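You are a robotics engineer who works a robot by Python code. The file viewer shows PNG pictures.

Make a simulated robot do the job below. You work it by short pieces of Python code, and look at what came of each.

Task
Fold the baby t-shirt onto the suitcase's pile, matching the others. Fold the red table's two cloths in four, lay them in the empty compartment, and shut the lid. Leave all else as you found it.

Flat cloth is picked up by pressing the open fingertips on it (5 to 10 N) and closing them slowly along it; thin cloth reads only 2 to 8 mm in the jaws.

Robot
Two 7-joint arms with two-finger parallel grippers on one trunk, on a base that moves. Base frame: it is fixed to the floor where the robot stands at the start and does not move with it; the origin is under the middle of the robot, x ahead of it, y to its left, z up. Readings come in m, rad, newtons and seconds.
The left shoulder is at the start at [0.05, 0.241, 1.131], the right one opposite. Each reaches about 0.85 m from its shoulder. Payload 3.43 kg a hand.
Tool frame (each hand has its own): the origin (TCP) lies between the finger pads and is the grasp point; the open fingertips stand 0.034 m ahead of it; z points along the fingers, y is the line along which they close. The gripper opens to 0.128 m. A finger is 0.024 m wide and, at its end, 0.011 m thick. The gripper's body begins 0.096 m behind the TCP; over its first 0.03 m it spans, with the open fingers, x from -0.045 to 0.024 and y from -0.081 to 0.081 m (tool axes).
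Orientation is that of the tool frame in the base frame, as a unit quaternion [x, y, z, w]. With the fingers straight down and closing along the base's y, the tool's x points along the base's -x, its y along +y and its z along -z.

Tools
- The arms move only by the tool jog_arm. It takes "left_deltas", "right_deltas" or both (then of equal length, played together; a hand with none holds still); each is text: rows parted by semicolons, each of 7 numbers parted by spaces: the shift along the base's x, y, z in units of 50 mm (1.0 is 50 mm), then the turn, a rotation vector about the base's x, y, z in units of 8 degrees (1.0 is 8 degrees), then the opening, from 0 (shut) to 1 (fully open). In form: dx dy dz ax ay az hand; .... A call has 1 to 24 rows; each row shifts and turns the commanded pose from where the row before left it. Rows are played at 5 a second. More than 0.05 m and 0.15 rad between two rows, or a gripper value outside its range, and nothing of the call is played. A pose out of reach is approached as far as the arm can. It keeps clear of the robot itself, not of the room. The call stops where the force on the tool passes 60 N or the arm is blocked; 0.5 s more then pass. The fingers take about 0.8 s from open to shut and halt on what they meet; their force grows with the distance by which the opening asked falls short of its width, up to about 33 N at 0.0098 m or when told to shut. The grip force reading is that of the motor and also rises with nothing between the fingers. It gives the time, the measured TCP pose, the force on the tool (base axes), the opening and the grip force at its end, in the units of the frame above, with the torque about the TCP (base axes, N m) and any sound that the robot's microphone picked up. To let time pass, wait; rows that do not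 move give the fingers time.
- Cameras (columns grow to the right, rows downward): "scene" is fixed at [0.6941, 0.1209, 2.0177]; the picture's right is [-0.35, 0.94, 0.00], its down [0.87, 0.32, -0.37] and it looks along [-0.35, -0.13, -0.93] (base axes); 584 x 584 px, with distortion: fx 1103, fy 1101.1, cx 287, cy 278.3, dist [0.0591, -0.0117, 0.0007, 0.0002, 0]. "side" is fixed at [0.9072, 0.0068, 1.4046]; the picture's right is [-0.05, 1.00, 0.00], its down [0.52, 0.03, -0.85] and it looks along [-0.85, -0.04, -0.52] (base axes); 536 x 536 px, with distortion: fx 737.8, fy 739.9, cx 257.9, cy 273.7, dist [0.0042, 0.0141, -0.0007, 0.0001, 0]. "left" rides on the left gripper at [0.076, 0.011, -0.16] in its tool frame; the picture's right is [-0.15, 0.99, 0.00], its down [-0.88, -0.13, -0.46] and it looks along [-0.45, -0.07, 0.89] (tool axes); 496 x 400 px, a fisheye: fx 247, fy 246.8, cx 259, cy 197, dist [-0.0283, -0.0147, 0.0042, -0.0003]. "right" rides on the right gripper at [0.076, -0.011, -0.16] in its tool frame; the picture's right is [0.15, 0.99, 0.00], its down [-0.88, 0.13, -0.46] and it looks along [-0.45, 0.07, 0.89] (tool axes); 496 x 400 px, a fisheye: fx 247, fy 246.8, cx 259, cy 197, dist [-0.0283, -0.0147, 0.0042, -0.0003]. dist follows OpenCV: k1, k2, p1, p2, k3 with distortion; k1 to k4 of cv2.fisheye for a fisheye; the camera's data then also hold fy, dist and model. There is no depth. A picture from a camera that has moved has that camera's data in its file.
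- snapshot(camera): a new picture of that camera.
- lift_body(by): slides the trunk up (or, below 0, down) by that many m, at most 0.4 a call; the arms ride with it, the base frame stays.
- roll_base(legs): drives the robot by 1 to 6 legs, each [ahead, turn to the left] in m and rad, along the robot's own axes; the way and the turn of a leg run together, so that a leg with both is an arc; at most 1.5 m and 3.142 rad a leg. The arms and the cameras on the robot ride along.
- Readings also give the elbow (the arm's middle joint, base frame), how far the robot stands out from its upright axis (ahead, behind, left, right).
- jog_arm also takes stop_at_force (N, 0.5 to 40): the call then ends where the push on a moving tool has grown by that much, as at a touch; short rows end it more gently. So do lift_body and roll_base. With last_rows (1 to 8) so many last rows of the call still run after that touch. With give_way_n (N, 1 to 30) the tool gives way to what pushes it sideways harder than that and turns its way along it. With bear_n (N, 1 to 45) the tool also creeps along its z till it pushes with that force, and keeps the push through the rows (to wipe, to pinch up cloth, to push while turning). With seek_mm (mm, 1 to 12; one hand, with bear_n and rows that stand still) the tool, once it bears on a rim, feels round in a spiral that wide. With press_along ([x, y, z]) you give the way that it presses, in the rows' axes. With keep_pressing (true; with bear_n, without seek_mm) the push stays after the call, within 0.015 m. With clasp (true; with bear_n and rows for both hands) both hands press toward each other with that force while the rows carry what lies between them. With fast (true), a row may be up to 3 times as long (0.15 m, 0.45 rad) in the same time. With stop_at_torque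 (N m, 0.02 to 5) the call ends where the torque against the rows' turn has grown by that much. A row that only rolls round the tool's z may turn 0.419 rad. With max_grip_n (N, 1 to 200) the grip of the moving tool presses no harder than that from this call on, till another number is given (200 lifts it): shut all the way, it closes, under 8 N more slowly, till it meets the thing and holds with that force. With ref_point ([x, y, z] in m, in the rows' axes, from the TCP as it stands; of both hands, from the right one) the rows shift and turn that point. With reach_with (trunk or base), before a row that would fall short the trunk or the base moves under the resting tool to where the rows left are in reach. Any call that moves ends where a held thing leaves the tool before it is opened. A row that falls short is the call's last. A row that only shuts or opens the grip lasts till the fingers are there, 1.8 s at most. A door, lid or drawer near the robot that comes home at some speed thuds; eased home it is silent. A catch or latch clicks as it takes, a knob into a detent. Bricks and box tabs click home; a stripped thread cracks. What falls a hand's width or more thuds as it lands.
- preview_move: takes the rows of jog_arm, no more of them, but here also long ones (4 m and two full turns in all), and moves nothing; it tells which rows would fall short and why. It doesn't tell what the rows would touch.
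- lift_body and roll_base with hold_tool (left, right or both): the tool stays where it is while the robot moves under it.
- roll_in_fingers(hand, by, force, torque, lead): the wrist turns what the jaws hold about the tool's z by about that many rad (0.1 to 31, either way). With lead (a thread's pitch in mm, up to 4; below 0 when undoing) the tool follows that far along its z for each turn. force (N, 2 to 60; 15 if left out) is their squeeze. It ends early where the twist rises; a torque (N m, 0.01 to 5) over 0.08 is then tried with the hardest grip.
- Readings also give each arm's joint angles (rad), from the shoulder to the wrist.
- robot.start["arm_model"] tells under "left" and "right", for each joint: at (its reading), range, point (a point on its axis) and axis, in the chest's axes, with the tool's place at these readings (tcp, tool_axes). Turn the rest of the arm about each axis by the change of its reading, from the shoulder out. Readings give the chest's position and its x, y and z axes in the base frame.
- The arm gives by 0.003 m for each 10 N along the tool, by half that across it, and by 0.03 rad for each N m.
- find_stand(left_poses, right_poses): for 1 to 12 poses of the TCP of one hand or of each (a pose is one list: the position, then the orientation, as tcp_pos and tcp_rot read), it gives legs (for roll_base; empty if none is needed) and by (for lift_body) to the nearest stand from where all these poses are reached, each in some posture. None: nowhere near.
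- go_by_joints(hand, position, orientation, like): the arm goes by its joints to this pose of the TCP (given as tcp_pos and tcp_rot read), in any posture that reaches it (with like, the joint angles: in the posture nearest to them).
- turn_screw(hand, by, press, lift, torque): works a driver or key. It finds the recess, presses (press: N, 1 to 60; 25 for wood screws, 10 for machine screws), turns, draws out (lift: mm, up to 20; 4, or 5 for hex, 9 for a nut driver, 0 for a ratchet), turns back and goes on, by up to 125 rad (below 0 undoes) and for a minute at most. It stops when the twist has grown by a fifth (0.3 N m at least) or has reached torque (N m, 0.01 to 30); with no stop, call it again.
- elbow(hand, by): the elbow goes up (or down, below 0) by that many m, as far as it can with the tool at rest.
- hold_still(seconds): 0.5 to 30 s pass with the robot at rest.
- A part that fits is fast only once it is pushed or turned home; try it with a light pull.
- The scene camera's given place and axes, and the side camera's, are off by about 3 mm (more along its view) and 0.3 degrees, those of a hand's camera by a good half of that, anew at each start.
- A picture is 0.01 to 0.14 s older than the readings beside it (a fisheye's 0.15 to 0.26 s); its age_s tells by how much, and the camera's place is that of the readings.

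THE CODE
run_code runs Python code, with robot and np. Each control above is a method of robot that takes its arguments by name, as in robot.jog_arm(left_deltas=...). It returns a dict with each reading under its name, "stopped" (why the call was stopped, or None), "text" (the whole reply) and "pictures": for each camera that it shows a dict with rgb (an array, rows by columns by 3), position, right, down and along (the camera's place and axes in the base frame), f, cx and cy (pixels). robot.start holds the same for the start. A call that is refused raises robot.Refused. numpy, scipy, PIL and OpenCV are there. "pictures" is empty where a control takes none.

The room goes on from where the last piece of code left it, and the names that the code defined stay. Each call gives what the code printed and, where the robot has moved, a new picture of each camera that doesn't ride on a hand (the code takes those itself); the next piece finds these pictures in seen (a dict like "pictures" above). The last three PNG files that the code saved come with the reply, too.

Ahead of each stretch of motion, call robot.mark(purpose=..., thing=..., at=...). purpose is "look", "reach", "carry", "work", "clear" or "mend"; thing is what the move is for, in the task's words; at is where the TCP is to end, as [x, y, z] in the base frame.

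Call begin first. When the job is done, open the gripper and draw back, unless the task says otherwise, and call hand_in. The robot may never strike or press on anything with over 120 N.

Request:
begin()

```text
The code runs in /workdir/runs/start0.
t: 0.0
left_tcp_pos: [0.2919, 0.0884, 1.1703]
left_tcp_rot: [-0.001, 1.0, -0.001, 0.0]
left_contact_force: [0.0, 0.0, 0.0]
left_ft_torque: [0.0, 0.0, 0.0]
left_opening: 0.128
left_finger_force: 0.0
left_joint angles: [2.468, 0.515, -1.627, 1.861, 2.435, -1.71, 1.388]
left_elbow: [0.225, 0.376, 1.349]
right_tcp_pos: [0.3483, -0.1319, 1.1182]
right_tcp_rot: [0.0, 1.0, 0.001, 0.0]
right_contact_force: [0.0, 0.0, 0.0]
right_ft_torque: [0.0, 0.0, 0.0]
right_opening: 0.128
right_finger_force: 0.1
right_joint angles: [2.309, 0.639, -1.686, 1.897, -0.906, 1.695, -1.874]
right_elbow: [0.244, -0.41, 1.305]
trunk travel left (down, up): [-0.302, 0.099]
robot x, y, heading: [-0.0018, -0.0006, 0.003]
stands out: [0.39, 0.28, 0.43, 0.47]
chest position: [-0.0, 0.0, 1.1308]
chest axes: [[1.0, 0.0, 0.0], [0.0, 1.0, 0.0], [0.0, 0.0, 1.0]]
at 0 s; pictures: scene, side
```

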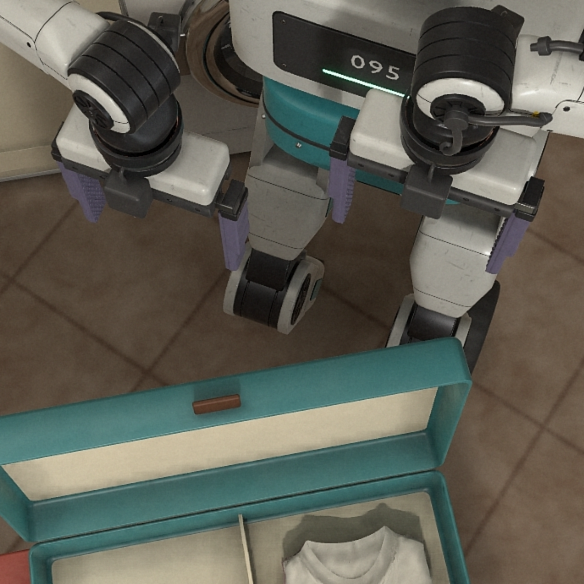

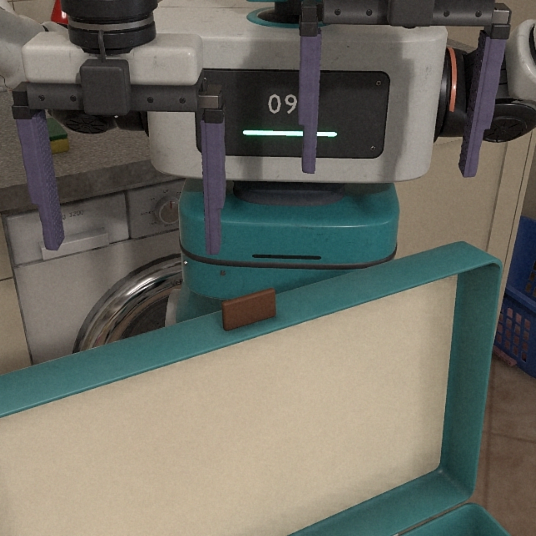

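```python
from PIL import Image
import cv2, json
def save(p,name,scale=1):
    im=Image.fromarray(np.asarray(p['rgb']).astype(np.uint8))
    if scale!=1: im=im.resize((int(im.width*scale),int(im.height*scale)),Image.LANCZOS)
    im.save(name)
def snap(c):
    r=robot.snapshot(camera=c)
    return r['pictures'][c]
P={}
for c in ['left','right','scene','side']:
    P[c]=snap(c)
    print(c,{k:v for k,v in P[c].items() if k!='rgb'})
save(P['left'],'l.png',2);save(P['right'],'r.png',2)
print({k:v for k,v in robot.start.items() if k not in('pictures','text')})
print([m for m in dir(robot) if not m.startswith('_')])
```

```text
left {'position': array([0.2169, 0.099 , 1.3298]), 'right': array([ 0.1437,  0.9896, -0.0031]), 'down': array([ 0.8811, -0.1266,  0.4558]), 'along': array([ 0.4506, -0.0682, -0.8901]), 'f': 247.0, 'cx': 259.0, 'cy': 197.0, 'fy': 246.8, 'dist': array([-0.0283, -0.0147,  0.0042, -0.0003]), 'model': 'fisheye', 'age_s': 0.189}
right {'position': array([ 0.2729, -0.1435,  1.2774]), 'right': array([-1.48e-01,  9.89e-01,  8.00e-04]), 'down': array([0.8805, 0.1314, 0.4556]), 'along': array([ 0.4505,  0.0681, -0.8902]), 'f': 247.0, 'cx': 259.0, 'cy': 197.0, 'fy': 246.8, 'dist': array([-0.0283, -0.0147,  0.0042, -0.0003]), 'model': 'fisheye', 'age_s': 0.241}
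scene {'position': array([0.6941, 0.1209, 2.0177]), 'right': array([-0.3485,  0.9373,  0.    ]), 'down': array([ 0.8712,  0.3239, -0.3691]), 'along': array([-0.3459, -0.1286, -0.9294]), 'f': 1103.0, 'cx': 287.0, 'cy': 278.3, 'fy': 1101.1, 'dist': array([ 0.0591, -0.0117,  0.0007,  0.0002,  0.    ]), 'model': 'radial', 'age_s': 0.039}
side {'position': array([0.9072, 0.0068, 1.4046]), 'right': array([-0.0502,  0.9987,  0.    ]), 'down': array([ 0.5242,  0.0263, -0.8512]), 'along': array([-0.8501, -0.0427, -0.5249]), 'f': 737.8, 'cx': 257.9, 'cy': 273.7, 'fy': 739.9, 'dist': array([ 0.0042,  0.0141, -0.0007,  0.0001,  0.    ]), 'model': 'radial', 'age_s': 0.014}
{'stopped': None, 't': 0.0, 'left_tcp_pos': [0.2919, 0.0884, 1.1703], 'left_tcp_rot': [-0.001, 1.0, -0.001, 0.0], 'left_contact_force': [0.0, 0.0, 0.0], 'left_ft_torque': [0.0, 0.0, 0.0], 'left_opening': 0.128, 'left_finger_force': 0.0, 'left_joint angles': [2.468, 0.515, -1.627, 1.861, 2.435, -1.71, 1.388], 'left_elbow': [0.225, 0.376, 1.349], 'right_tcp_pos': [0.3483, -0.1319, 1.1182], 'right_tcp_rot': [0.0, 1.0, 0.001, 0.0], 'right_contact_force': [0.0, 0.0, 0.0], 'right_ft_torque': [0.0, 0.0, 0.0], 'right_opening': 0.128, 'right_finger_force': 0.1, 'right_joint angles': [2.309, 0.639, -1.686, 1.897, -0.906, 1.695, -1.874], 'right_elbow': [0.244, -0.41, 1.305], 'trunk travel left (down, up)': [-0.302, 0.099], 'robot x, y, heading': [-0.0018, -0.0006, 0.003], 'stands out': [0.39, 0.28, 0.43, 0.47], 'chest position': [-0.0, 0.0, 1.1308], 'chest axes': [[1.0, 0.0, 0.0], [0.0, 1.0, 0.0], [0.0, 0.0, 1.0]], 'arm_model': {'left': {'at': [2.46877, 0.51505, -1.62647, 1.85965, 2.43386, -1.71025, 1.38806], 'range': [[-1.15192, 2.96706], [-0.40143, 2.56563], [-2.56563, 2.56563], [0.03491, 2.51327], [-2.86234, 2.86234], [-2.00713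, 2.00713], [-3.00197, 3.00197]], 'point': [[0.05, 0.1767, 0.0], [0.05, 0.2411, 0.0], [0.1004, 0.287, 0.0633], [0.2251, 0.3765, 0.218], [0.2549, 0.2875, 0.2466], [0.2918, 0.089, 0.2755], [0.2919, 0.0889, 0.2205]], 'axis': [[0.0, -1.0, 0.0], [-0.782, 0.0, 0.6233], [-0.5424, -0.4926, -0.6806], [0.7637, 0.0484, -0.6437], [-0.181, 0.9732, -0.1416], [-0.9831, -0.1828, 0.0002], [-0.0003, 0.0025, 1.0]], 'slides': [False, False, False, False, False, False, False], 'tcp': [0.2919, 0.0884, 0.0395], 'tool_axes': [[-1.0, -0.0011, -0.0003], [-0.0011, 1.0, -0.0025], [0.0003, -0.0025, -1.0]]}, 'right': {'at': [2.30907, 0.63862, -1.68529, 1.89682, -0.9053, 1.69437, -1.87501], 'range': [[-1.15192, 2.96706], [-0.40143, 2.56563], [-2.56563, 2.56563], [0.03491, 2.51327], [-2.86234, 2.86234], [-2.00713, 2.00713], [-3.00197, 3.00197]], 'point': [[0.05, -0.1768, 0.0], [0.05, -0.2412, 0.0], [0.1052, -0.2966, 0.0503], [0.2444, -0.41, 0.1738], [0.2875, -0.3253, 0.198], [0.3482, -0.1322, 0.2234], [0.3482, -0.1321, 0.1684]], 'axis': [[0.0, -1.0, 0.0], [0.673, 0.0, -0.7396], [0.5939, -0.5961, 0.5403], [-0.6183, 0.0917, 0.7806], [0.2975, 0.9466, 0.1245], [-0.954, 0.2998, 0.0002], [0.0002, 0.0011, -1.0]], 'slides': [False, False, False, False, False, False, False], 'tcp': [0.3482, -0.1319, -0.0126], 'tool_axes': [[-1.0, 0.0002, -0.0002], [0.0002, 1.0, 0.0011], [0.0002, 0.0011, -1.0]]}}}
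['Refused', 'start']
at 0 s; pictures: l.png, r.png
```

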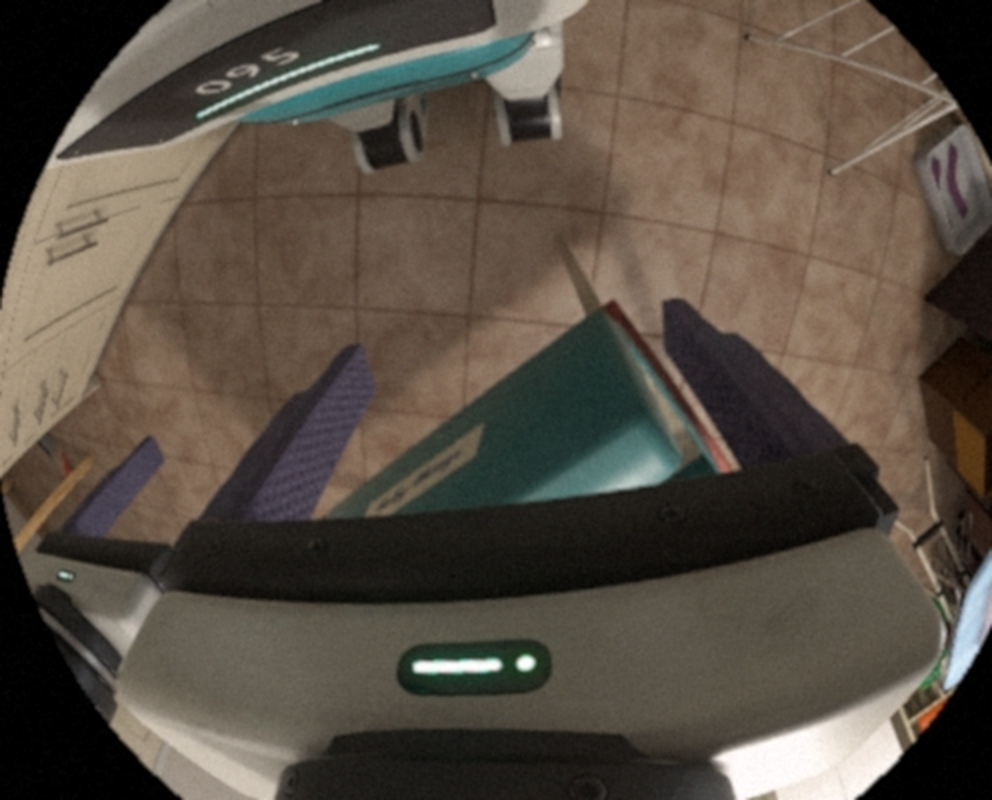

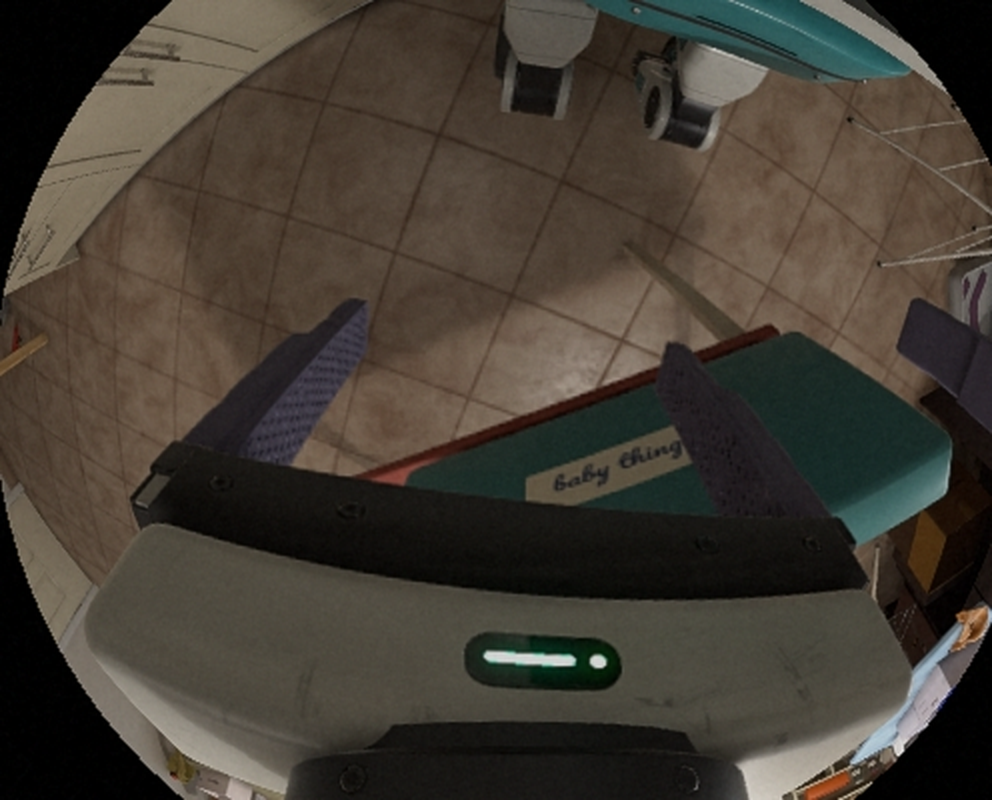

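```python
from scipy.spatial.transform import Rotation as Rot
def Rm(p): 
    M=np.array([p['right'],p['down'],p['along']],float)
    U,_,Vt=np.linalg.svd(M); return U@Vt
def Km(p): return np.array([[p['f'],0,p['cx']],[0,p.get('fy',p['f']),p['cy']],[0,0,1.]])
def ray(p,uv):
    uv=np.atleast_2d(np.array(uv,float))
    if p['model']=='fisheye':
        x=(uv[:,0]-p['cx'])/p['f']; y=(uv[:,1]-p['cy'])/p['fy']
        rd=np.hypot(x,y); k=p['dist']; th=rd.copy()
        for _ in range(20):
            t2=th*th
            f=th*(1+k[0]*t2+k[1]*t2**2+k[2]*t2**3+k[3]*t2**4)-rd
            df=1+3*k[0]*t2+5*k[1]*t2**2+7*k[2]*t2**3+9*k[3]*t2**4
            th-=f/df
        s=np.sin(th)/np.maximum(rd,1e-9)
        d=np.stack([x*s,y*s,np.cos(th)],1)
    else:
        n=cv2.undistortPoints(uv.reshape(-1,1,2),Km(p),np.array(p['dist'],float)).reshape(-1,2)
        d=np.c_[n,np.ones(len(n))]; d/=np.linalg.norm(d,axis=1)[:,None]
    return d@Rm(p)
def proj(p,X):
    X=np.atleast_2d(np.array(X,float)); c=(X-p['position'])@Rm(p).T
    if p['model']=='fisheye':
        r=np.hypot(c[:,0],c[:,1]); th=np.arctan2(r,c[:,2]); k=p['dist']; t2=th*th
        rd=th*(1+k[0]*t2+k[1]*t2**2+k[2]*t2**3+k[3]*t2**4)
        s=rd/np.maximum(r,1e-9)
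        out=np.stack([p['cx']+p['f']*c[:,0]*s,p['cy']+p['fy']*c[:,1]*s],1)
        out[th>1.5]=-1000
        return out
    x=c[:,0]/c[:,2]; y=c[:,1]/c[:,2]; k1,k2,p1,p2,k3=p['dist']; r2=x*x+y*y
    g=1+k1*r2+k2*r2**2+k3*r2**3
    xd=x*g+2*p1*x*y+p2*(r2+2*x*x); yd=y*g+p1*(r2+2*y*y)+2*p2*x*y
    out=np.stack([p['cx']+p['f']*xd,p['cy']+p['fy']*yd],1)
    out[(c[:,2]<=0)|(r2>1.0)]=-1000
    return out
def onz(p,uv,z):
    d=ray(p,uv); t=(z-p['position'][2])/d[:,2]
    return p['position']+d*t[:,None]
def tri(obs):
    A=np.zeros((3,3));b=np.zeros(3)
    for p,uv in obs:
        d=ray(p,uv)[0]; M=np.eye(3)-np.outer(d,d); A+=M; b+=M@p['position']
    X=np.linalg.solve(A,b)
    err=[np.round(proj(p,X)[0]-np.array(uv),1).tolist() for p,uv in obs]
    return X.round(4),err
np.set_printoptions(precision=4,suppress=True,linewidth=160)
P0=dict(P)
print('handle L',tri([(P['scene'],(194,405)),(P['side'],(223,303))]))
print('handle R',tri([(P['scene'],(239,397)),(P['side'],(275,290))]))
print('lid corner front',tri([(P['scene'],(471,378)),(P['side'],(502,263))]))
print('lid corner back',tri([(P['scene'],(455,338)),(P['side'],(464,242))]))
print('hinge corner',tri([(P['scene'],(441,472)),(P['side'],(475,503))]))
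print('table corner',tri([(P['left'],(613/2,302/2)),(P['right'],(773/2,325/2))]))
print('leg foot',onz(P['left'],(563/2,245/2),0),onz(P['right'],(625/2,243/2),0))
print('rack feet',onz(P['left'],[(748/2,37/2),(832/2,172/2)],0),onz(P['right'],[(850/2,120/2),(880/2,265/2)],0))
print('cabinet base',onz(P['right'],[(360/2,5/2),(240/2,85/2),(80/2,245/2)],0))
def ortho(p,z,x0,x1,y0,y1,res):
    # image: up = +x, left = +y
    xs=np.arange(x1,x0,-res); ys=np.arange(y1,y0,-res)
    X,Y=np.meshgrid(xs,ys,indexing='ij')
    uv=proj(p,np.c_[X.ravel(),Y.ravel(),np.full(X.size,z)]).astype(np.float32)
    return cv2.remap(np.asarray(p['rgb']),uv[:,0].reshape(X.shape),uv[:,1].reshape(X.shape),cv2.INTER_CUBIC)
def grid(im,x0,x1,y0,y1,res,step,col=(255,255,0)):
    im=im.copy(); ov=im.copy()
    for x in np.arange(np.ceil(x0/step)*step,x1,step):
        r=int(round((x1-x)/res)); cv2.line(ov,(0,r),(im.shape[1],r),col,1)
    for y in np.arange(np.ceil(y0/step)*step,y1,step):
        c=int(round((y1-y)/res)); cv2.line(ov,(c,0),(c,im.shape[0]),col,1)
    im=cv2.addWeighted(im,0.75,ov,0.25,0)
    for x in np.arange(np.ceil(x0/step)*step,x1,step):
        r=int(round((x1-x)/res)); cv2.putText(im,'%.2f'%x,(2,r-2),0,0.4,col,1)
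    for y in np.arange(np.ceil(y0/step)*step,y1,step):
        c=int(round((y1-y)/res)); cv2.putText(im,'%.2f'%y,(c+2,12),0,0.4,col,1)
    return im
a=(-1,2.5,-2,2,0.005)
Image.fromarray(np.hstack([grid(ortho(P[c],0,*a),*a,0.5) for c in('left','right')])).save('o.png')
save(P['scene'],'s.png',2)
```

```text
handle L (array([ 0.4955, -0.0364,  1.1263]), [[-1.2, -0.5], [1.6, 0.3]])
handle R (array([ 0.4759, -0.0029,  1.1254]), [[-0.0, -0.0], [0.0, 0.0]])
lid corner front (array([0.3842, 0.1767, 1.0984]), [[1.7, 1.3], [-2.3, -0.6]])
lid corner back (array([0.3545, 0.1522, 1.1003]), [[1.0, 0.7], [-1.2, -0.3]])
hinge corner (array([0.4093, 0.1902, 0.8457]), [[0.2, 0.1], [-0.2, -0.1]])
table corner (array([0.3945, 0.186 , 0.7669]), [[-0.1, -0.4], [-0.0, 0.4]])
leg foot [[0.4591 0.1826 0.    ]] [[0.4363 0.1665 0.    ]]
rack feet [[-0.1363  0.8006  0.    ]
 [ 0.2741  1.0525  0.    ]] [[-0.1325  0.7953  0.    ]
 [ 0.28    1.0472  0.    ]]
cabinet base [[-0.1485 -0.6224  0.    ]
 [ 0.0719 -0.9599  0.    ]
 [ 0.5498 -1.721   0.    ]]
at 0 s; pictures: o.png, s.png
```

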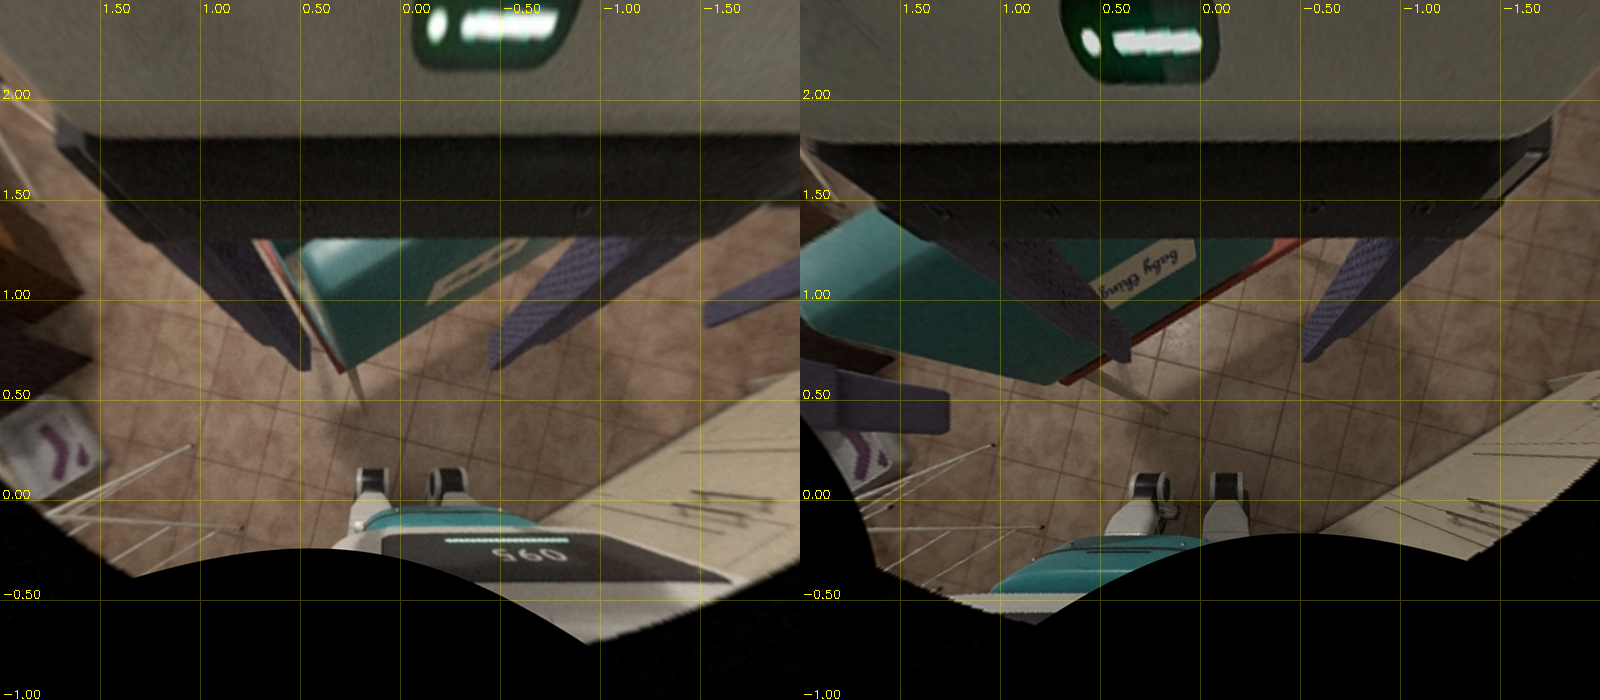

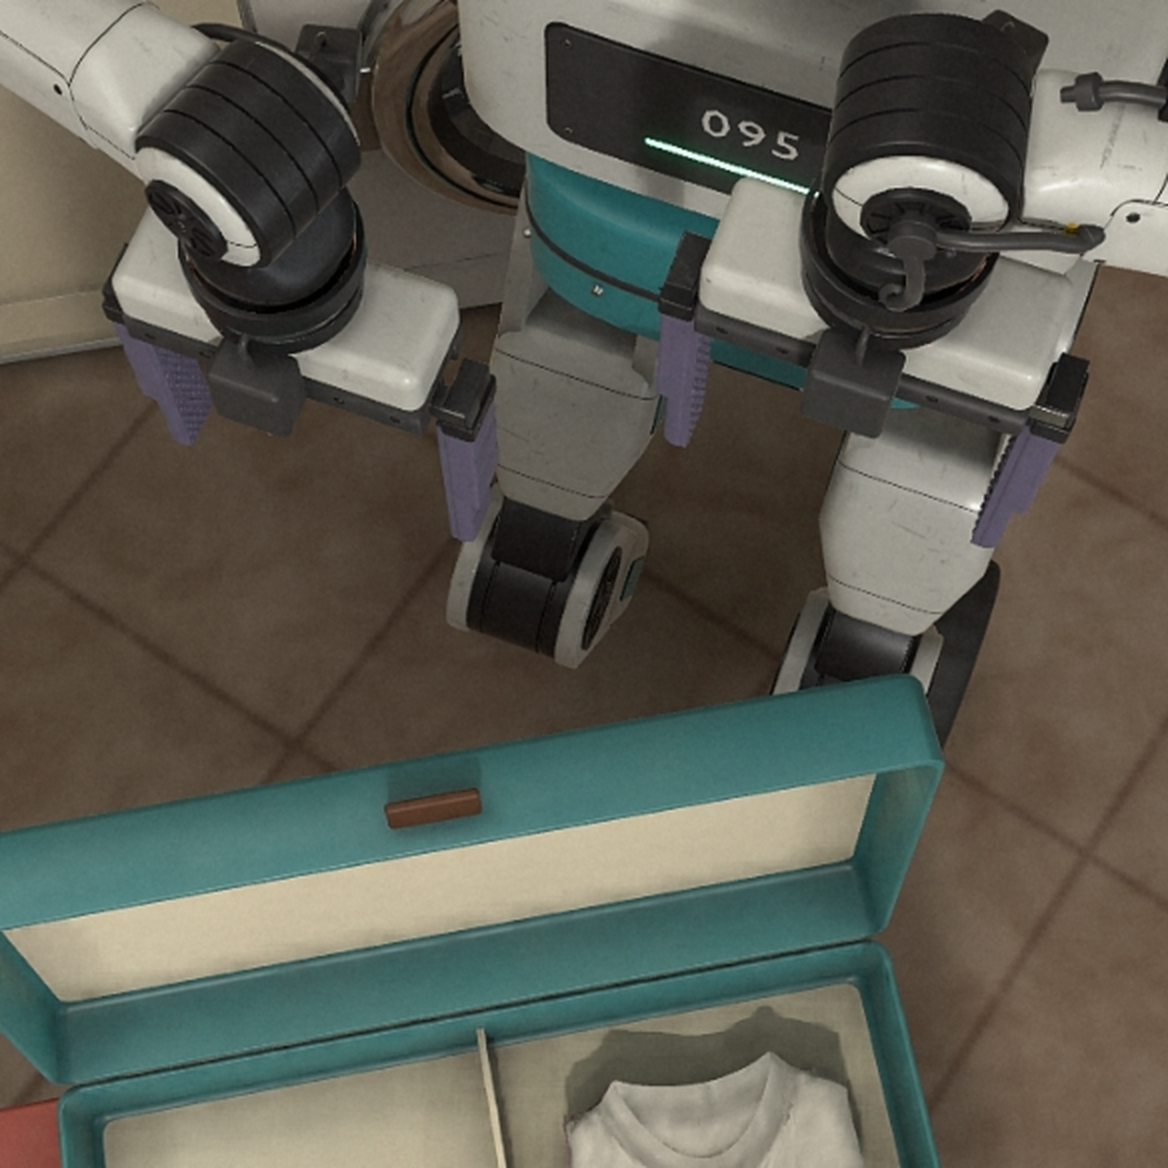

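```python
S=dict(robot.start)
def upd(r):
    global S
    for k,v in r.items():
        if k not in('pictures',): S[k]=v
    return r
def pos(h): return np.array(S[h+'_tcp_pos'],float)
def rot(h): return Rot.from_quat(S[h+'_tcp_rot'])
DOWN=Rot.from_quat([0,1,0,0])
def ori(yaw=0,tilt=0,roll=0,spin=0):
    # yaw about z (deg); tilt>0: fingers lean toward yaw direction; roll>0: fingers lean to the left; spin about tool z
    return Rot.from_euler('z',yaw,degrees=True)*Rot.from_euler('y',-tilt,degrees=True)*Rot.from_euler('x',roll,degrees=True)*DOWN*Rot.from_euler('z',spin,degrees=True)
OP={'left':1.0,'right':1.0}
def seg_n(p0,r0,p1,r1,step,astep):
    return max(1,int(np.ceil(max(np.linalg.norm(p1-p0)/step,(r1*r0.inv()).magnitude()/astep)-1e-6)))
def build(wps,step=0.045,astep=0.135,start=None):
    # wps: list of dicts {hand:(pos,rot,open), 'n':rows, 'step':..}; returns dict hand->list of (pos,rot,open)
    hands=[h for h in('left','right') if any(h in w for w in wps)]
    cur={h:(pos(h),rot(h),OP[h]) for h in hands} if start is None else dict(start)
    out={h:[cur[h]] for h in hands}
    for w in wps:
        tg={}
        for h in hands:
            t=w.get(h,(None,None,None))
            tg[h]=(cur[h][0] if t[0] is None else np.array(t[0],float),cur[h][1] if t[1] is None else t[1],cur[h][2] if t[2] is None else t[2])
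        n=max(seg_n(cur[h][0],cur[h][1],tg[h][0],tg[h][1],w.get('step',step),astep) for h in hands)
        n=max(n,w.get('n',1))
        for h in hands:
            p0,r0,o0=cur[h];p1,r1,o1=tg[h]; rv=(r1*r0.inv()).as_rotvec()
            for i in range(1,n+1):
                s=i/n; out[h].append((p0+(p1-p0)*s,Rot.from_rotvec(rv*s)*r0,o0+(o1-o0)*s))
        cur=tg
    return out
def rows_of(seq):
    R=[]
    for a,b in zip(seq[:-1],seq[1:]):
        d=(b[0]-a[0])/0.05; w=np.degrees((b[1]*a[1].inv()).as_rotvec())/8
        R.append(' '.join('%.4f'%v for v in [*d,*w,min(1,max(0,b[2]))]))
    return R
def status(r=None):
    print('t',S['t'],'stopped',S.get('stopped'),'base',S['robot x, y, heading'],'chest z',S['chest position'][2],'out',S['stands out'])
    for h in('left','right'):
        print(' ',h,S[h+'_tcp_pos'],'z',rot(h).apply([0,0,1]).round(2),'y',rot(h).apply([0,1,0]).round(2),'F',S[h+'_contact_force'],'op',S[h+'_opening'],'gf',S[h+'_finger_force'],'elb',S[h+'_elbow'],'q',S[h+'_joint angles'])
def play(seqs,preview=False,quiet=False,**kw):
    R={h:rows_of(s) for h,s in seqs.items()}
    n=len(next(iter(R.values())))
    if preview:
        if n>24:
            idx=np.unique(np.round(np.linspace(0,n,25)).astype(int))
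            R={h:rows_of([s[i] for i in idx]) for h,s in seqs.items()}
        r=robot.preview_move(**{h+'_deltas':'; '.join(v) for h,v in R.items()})
        print(n,'rows:',r['text']); return r
    for i in range(0,n,24):
        r=upd(robot.jog_arm(**{h+'_deltas':'; '.join(v[i:i+24]) for h,v in R.items()},**kw))
        for h in seqs: OP[h]=seqs[h][min(n,i+24)][2]
        extra=[l for l in r['text'].split('\n') if not any(l.startswith(k) for k in('t:','left_','right_','trunk','robot x','stands','chest'))]
        if extra: print(extra)
        if r['stopped']: break
    if not quiet: status()
    return r
def go(wps,preview=False,step=0.045,**kw): return play(build(wps,step=step),preview=preview,**kw)
W=[{'left':((0.30,0.15,1.33),ori(5,15),1),'right':((0.36,-0.17,1.30),ori(-10,15),1)},
   {'left':((0.40,0.24,1.50),ori(20,55),1),'right':((0.44,-0.24,1.50),ori(-35,50),1)}]
go(W,preview=True)
```

```text
11 rows: every row is in reach
at 0 s; pictures: scene, side
```

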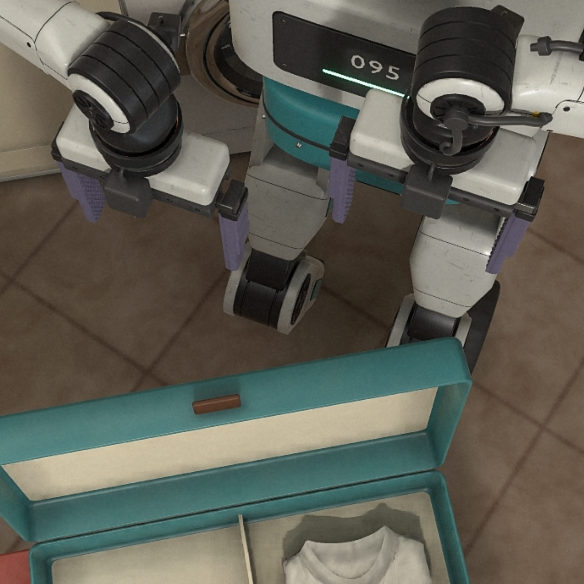

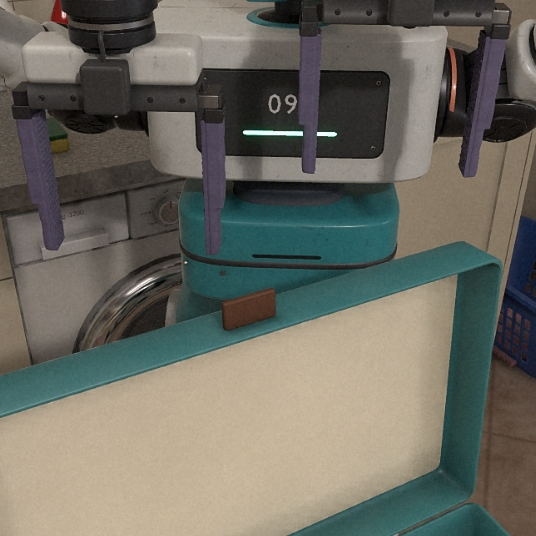

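```python
robot.mark(purpose='look',thing='the red table, the baby t-shirt and the way round',at=[0.44,-0.24,1.50])
r=go(W)
P1={c:snap(c) for c in('left','right')}
def saveflip(p,name,scale=2):
    im=Image.fromarray(np.asarray(p['rgb'])[::-1,::-1]); im.resize((int(im.width*scale),int(im.height*scale)),Image.LANCZOS).save(name)
saveflip(P1['left'],'l.png');saveflip(P1['right'],'r.png')
```

```text
["left joints allow a turn about the tool's z of: [3.84, -2.094]", "right joints allow a turn about the tool's z of: [5.236, -0.698]"]
t 3.4 stopped None base [-0.0018, -0.0006, 0.003] chest z 1.1308 out [0.51, 0.28, 0.42, 0.34]
  left [0.4, 0.2404, 1.4999] z [ 0.77  0.28 -0.57] y [-0.34  0.94  0.01] F [-0.2, 2.1, -0.4] op 0.128 gf 0.2 elb [0.108, 0.348, 1.417] q [2.96, 0.415, -1.834, 1.134, 1.749, -1.862, 0.84]
  right [0.4399, -0.2393, 1.4996] z [ 0.63 -0.44 -0.64] y [0.58 0.82 0.  ] F [3.7, -2.7, 1.2] op 0.128 gf 0.1 elb [0.148, -0.27, 1.424] q [2.845, 0.152, -1.962, 0.735, -1.44, 1.955, -2.302]
at 3 s; pictures: scene, side, l.png, r.png
```

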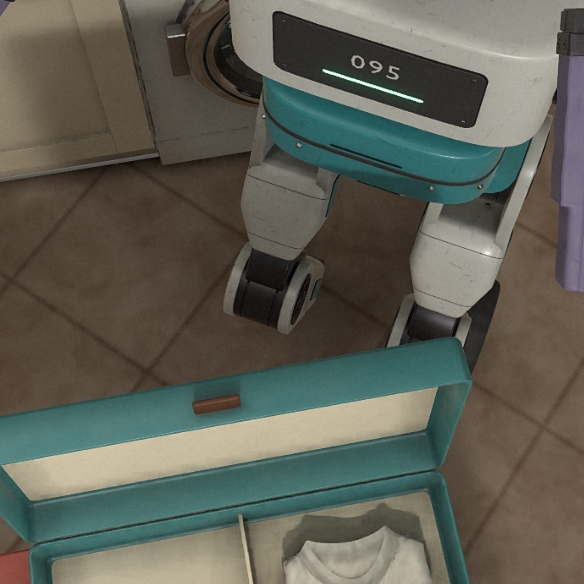

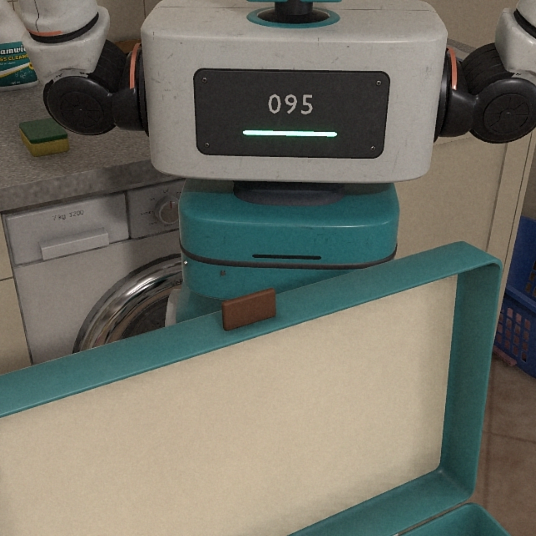

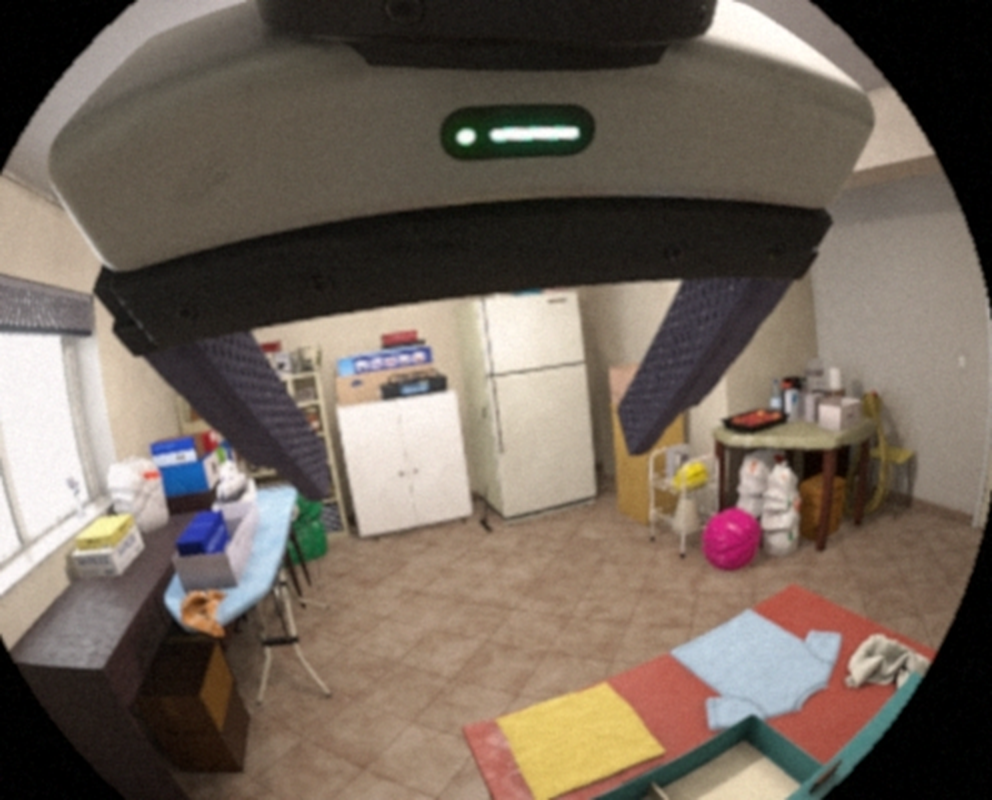

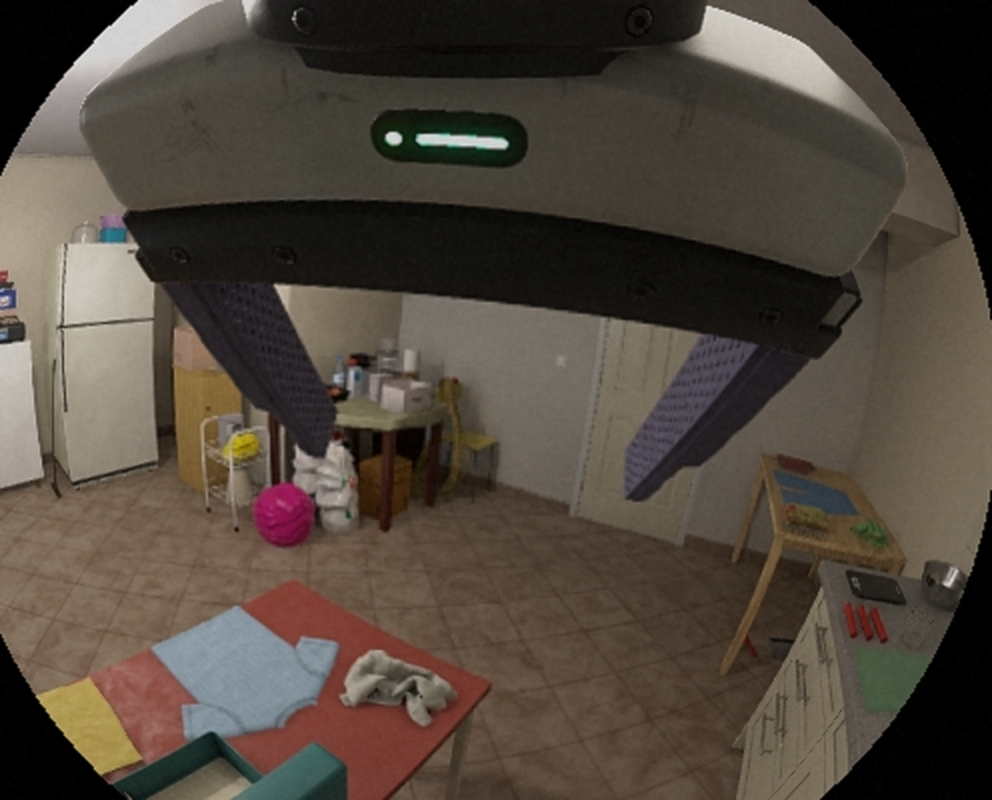

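```python
print('corner far R',tri([(P1['left'],((992-793)/2,(800-586)/2)),(P1['right'],((992-293)/2,(800-580)/2))]))
print('shirt hem R',tri([(P1['left'],((992-749)/2,(800-610)/2)),(P1['right'],((992-237)/2,(800-606)/2))]))
print('shirt hem L',tri([(P1['left'],((992-672)/2,(800-651)/2)),(P1['right'],((992-151)/2,(800-647)/2))]))
print('yellow',tri([(P1['left'],((992-607)/2,(800-683)/2)),(P1['right'],((992-89)/2,(800-678)/2))]))
print('case',tri([(P1['left'],((992-753)/2,(800-716)/2)),(P1['right'],((992-213)/2,(800-733)/2))]))
a=(0.2,1.8,-1.1,0.7,0.002)
Image.fromarray(np.hstack([grid(ortho(P1[c],0.78,*a),*a,0.2) for c in('left','right')])).save('o.png')
a=(-0.5,3.5,-2.5,2,0.005)
Image.fromarray(np.hstack([grid(ortho(P1[c],0,*a),*a,0.5) for c in('left','right')])).save('o2.png')
im=Image.fromarray(np.asarray(P1['right']['rgb'])[::-1,::-1]).crop((350,210,496,330)).resize((876,720),Image.LANCZOS);im.save('c.png')
```

```text
corner far R (array([ 1.3993, -0.3217,  0.774 ]), [[0.0, 0.1], [-0.0, -0.1]])
shirt hem R (array([ 1.2933, -0.1558,  0.7867]), [[-0.0, -0.2], [0.1, 0.2]])
shirt hem L (array([1.1491, 0.0656, 0.7936]), [[-0.0, -0.2], [0.1, 0.3]])
yellow (array([1.0418, 0.213 , 0.7986]), [[-0.0, -0.3], [0.1, 0.3]])
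case (array([ 0.8457, -0.061 ,  0.8526]), [[-0.1, -0.3], [0.2, 0.4]])
at 3 s; pictures: o.png, o2.png, c.png
```

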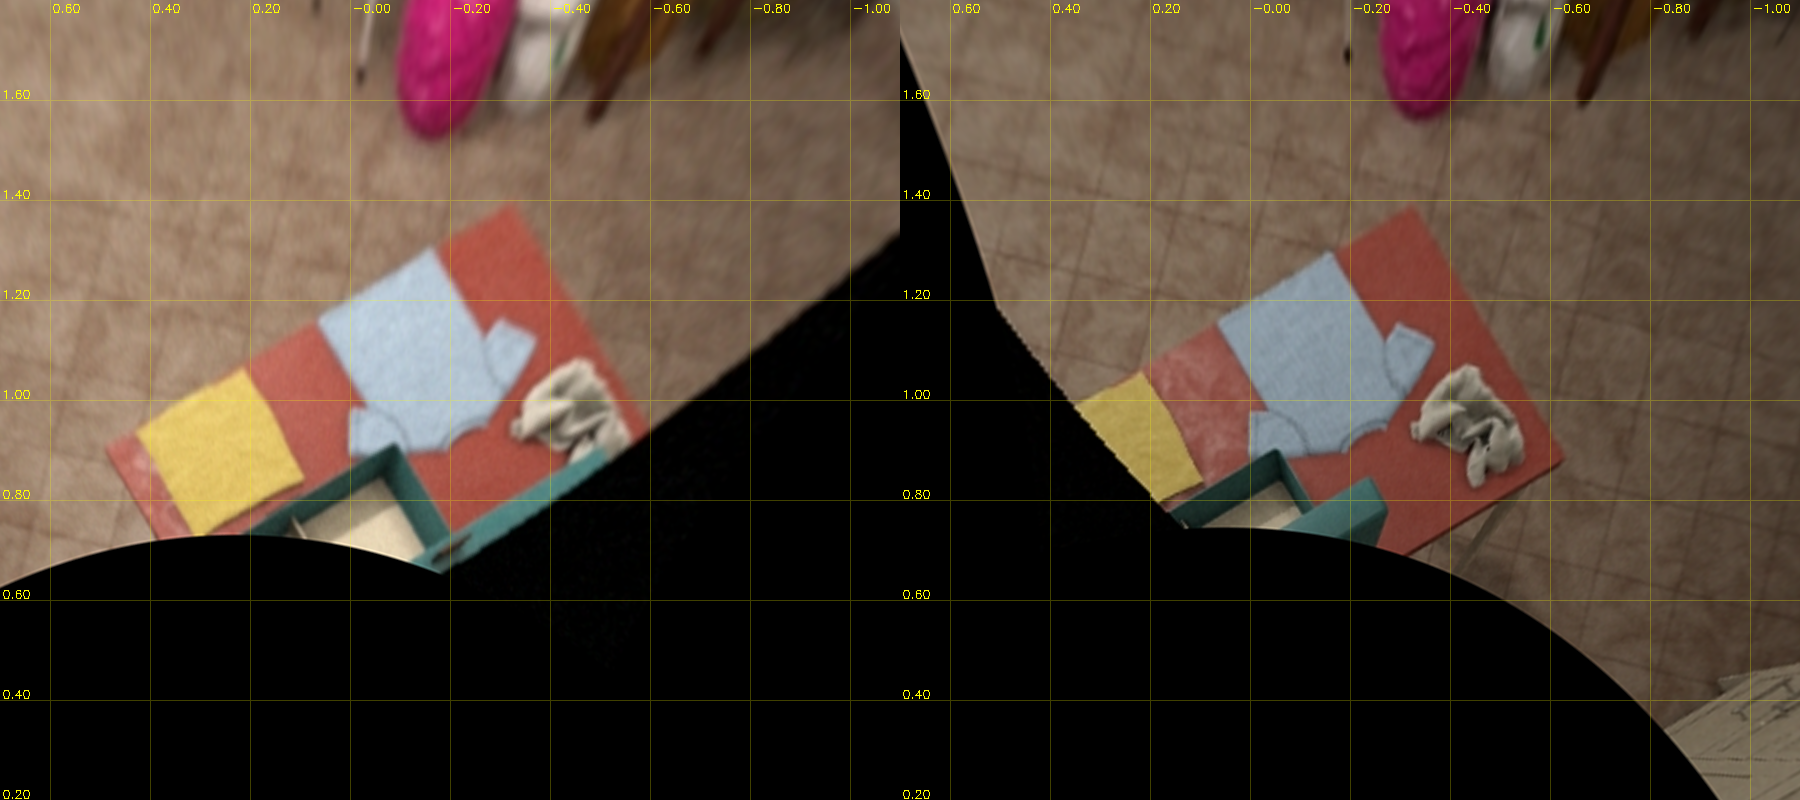

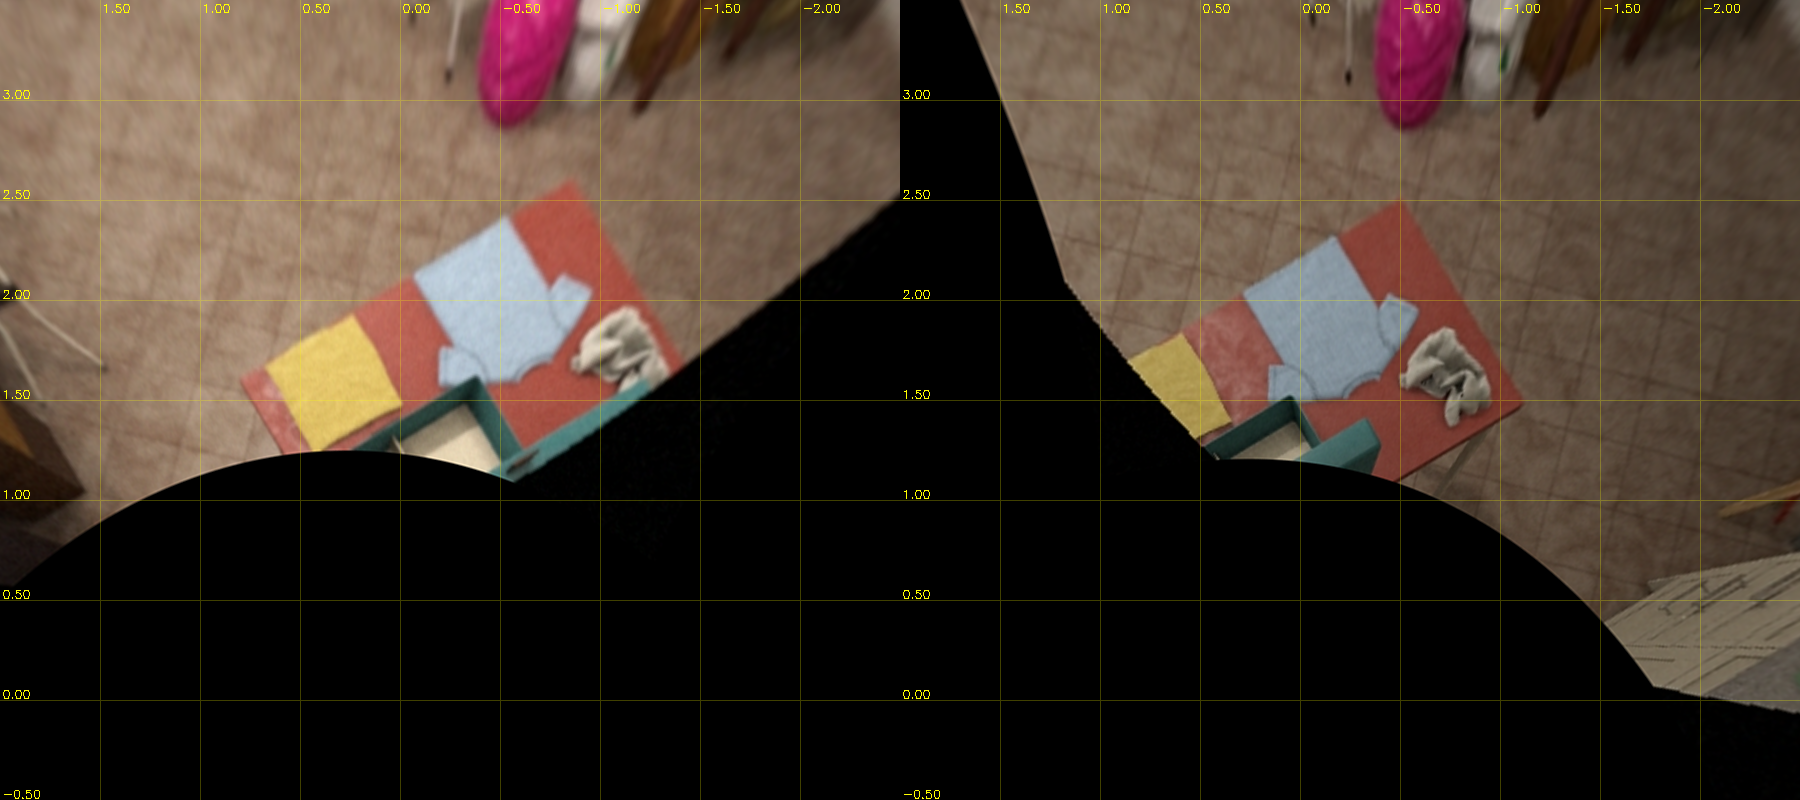

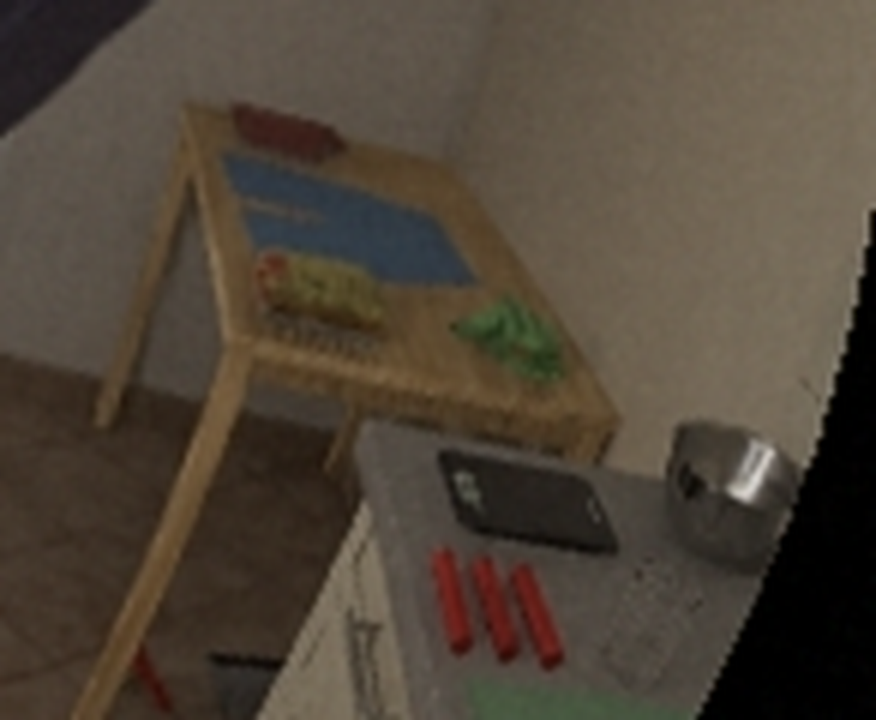

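```python
def crop(p,box,name,s=5,flip=False,gamma=1.0):
    a=np.asarray(p['rgb']).astype(float)/255
    a=(a**gamma*255).astype(np.uint8)
    im=Image.fromarray(a).crop(box); im=im.resize((im.width*s,im.height*s),Image.BICUBIC)
    if flip: im=im.rotate(180)
    if name: im.save(name)
    return im
Image.fromarray(np.hstack([np.array(crop(P0[c],(340,0,496,220),None,5,gamma=0.7)) for c in('left','right')])).save('c.png')
V=np.array([0.857,0.515,0]);U=np.array([-0.515,0.857,0])
def onplane(p,uv,n,c):
    d=ray(p,uv); t=(c-p['position']@n)/(d@n); return p['position']+d*t[:,None]
print(onplane(P0['left'],[(475,52),(428,1),(448,14),(393,18),(422,27)],U,0.755))
# wheel outer edge
print(onz(P0['scene'],[(500,290),(490,330),(475,370)],0.2))
crop(P0['scene'],(380,150,584,400),'c2.png',4,gamma=0.6)
```

```text
[[ 0.0746  0.9258  0.6554]
 [-0.1278  0.8042  0.5347]
 [-0.0673  0.8405  0.6071]
 [-0.105   0.8179  0.1903]
 [-0.0351  0.8599  0.3802]]
[[-0.0924  0.2288  0.2   ]
 [-0.0146  0.2335  0.2   ]
 [ 0.064   0.2301  0.2   ]]
at 3 s; pictures: c.png, c2.png
```

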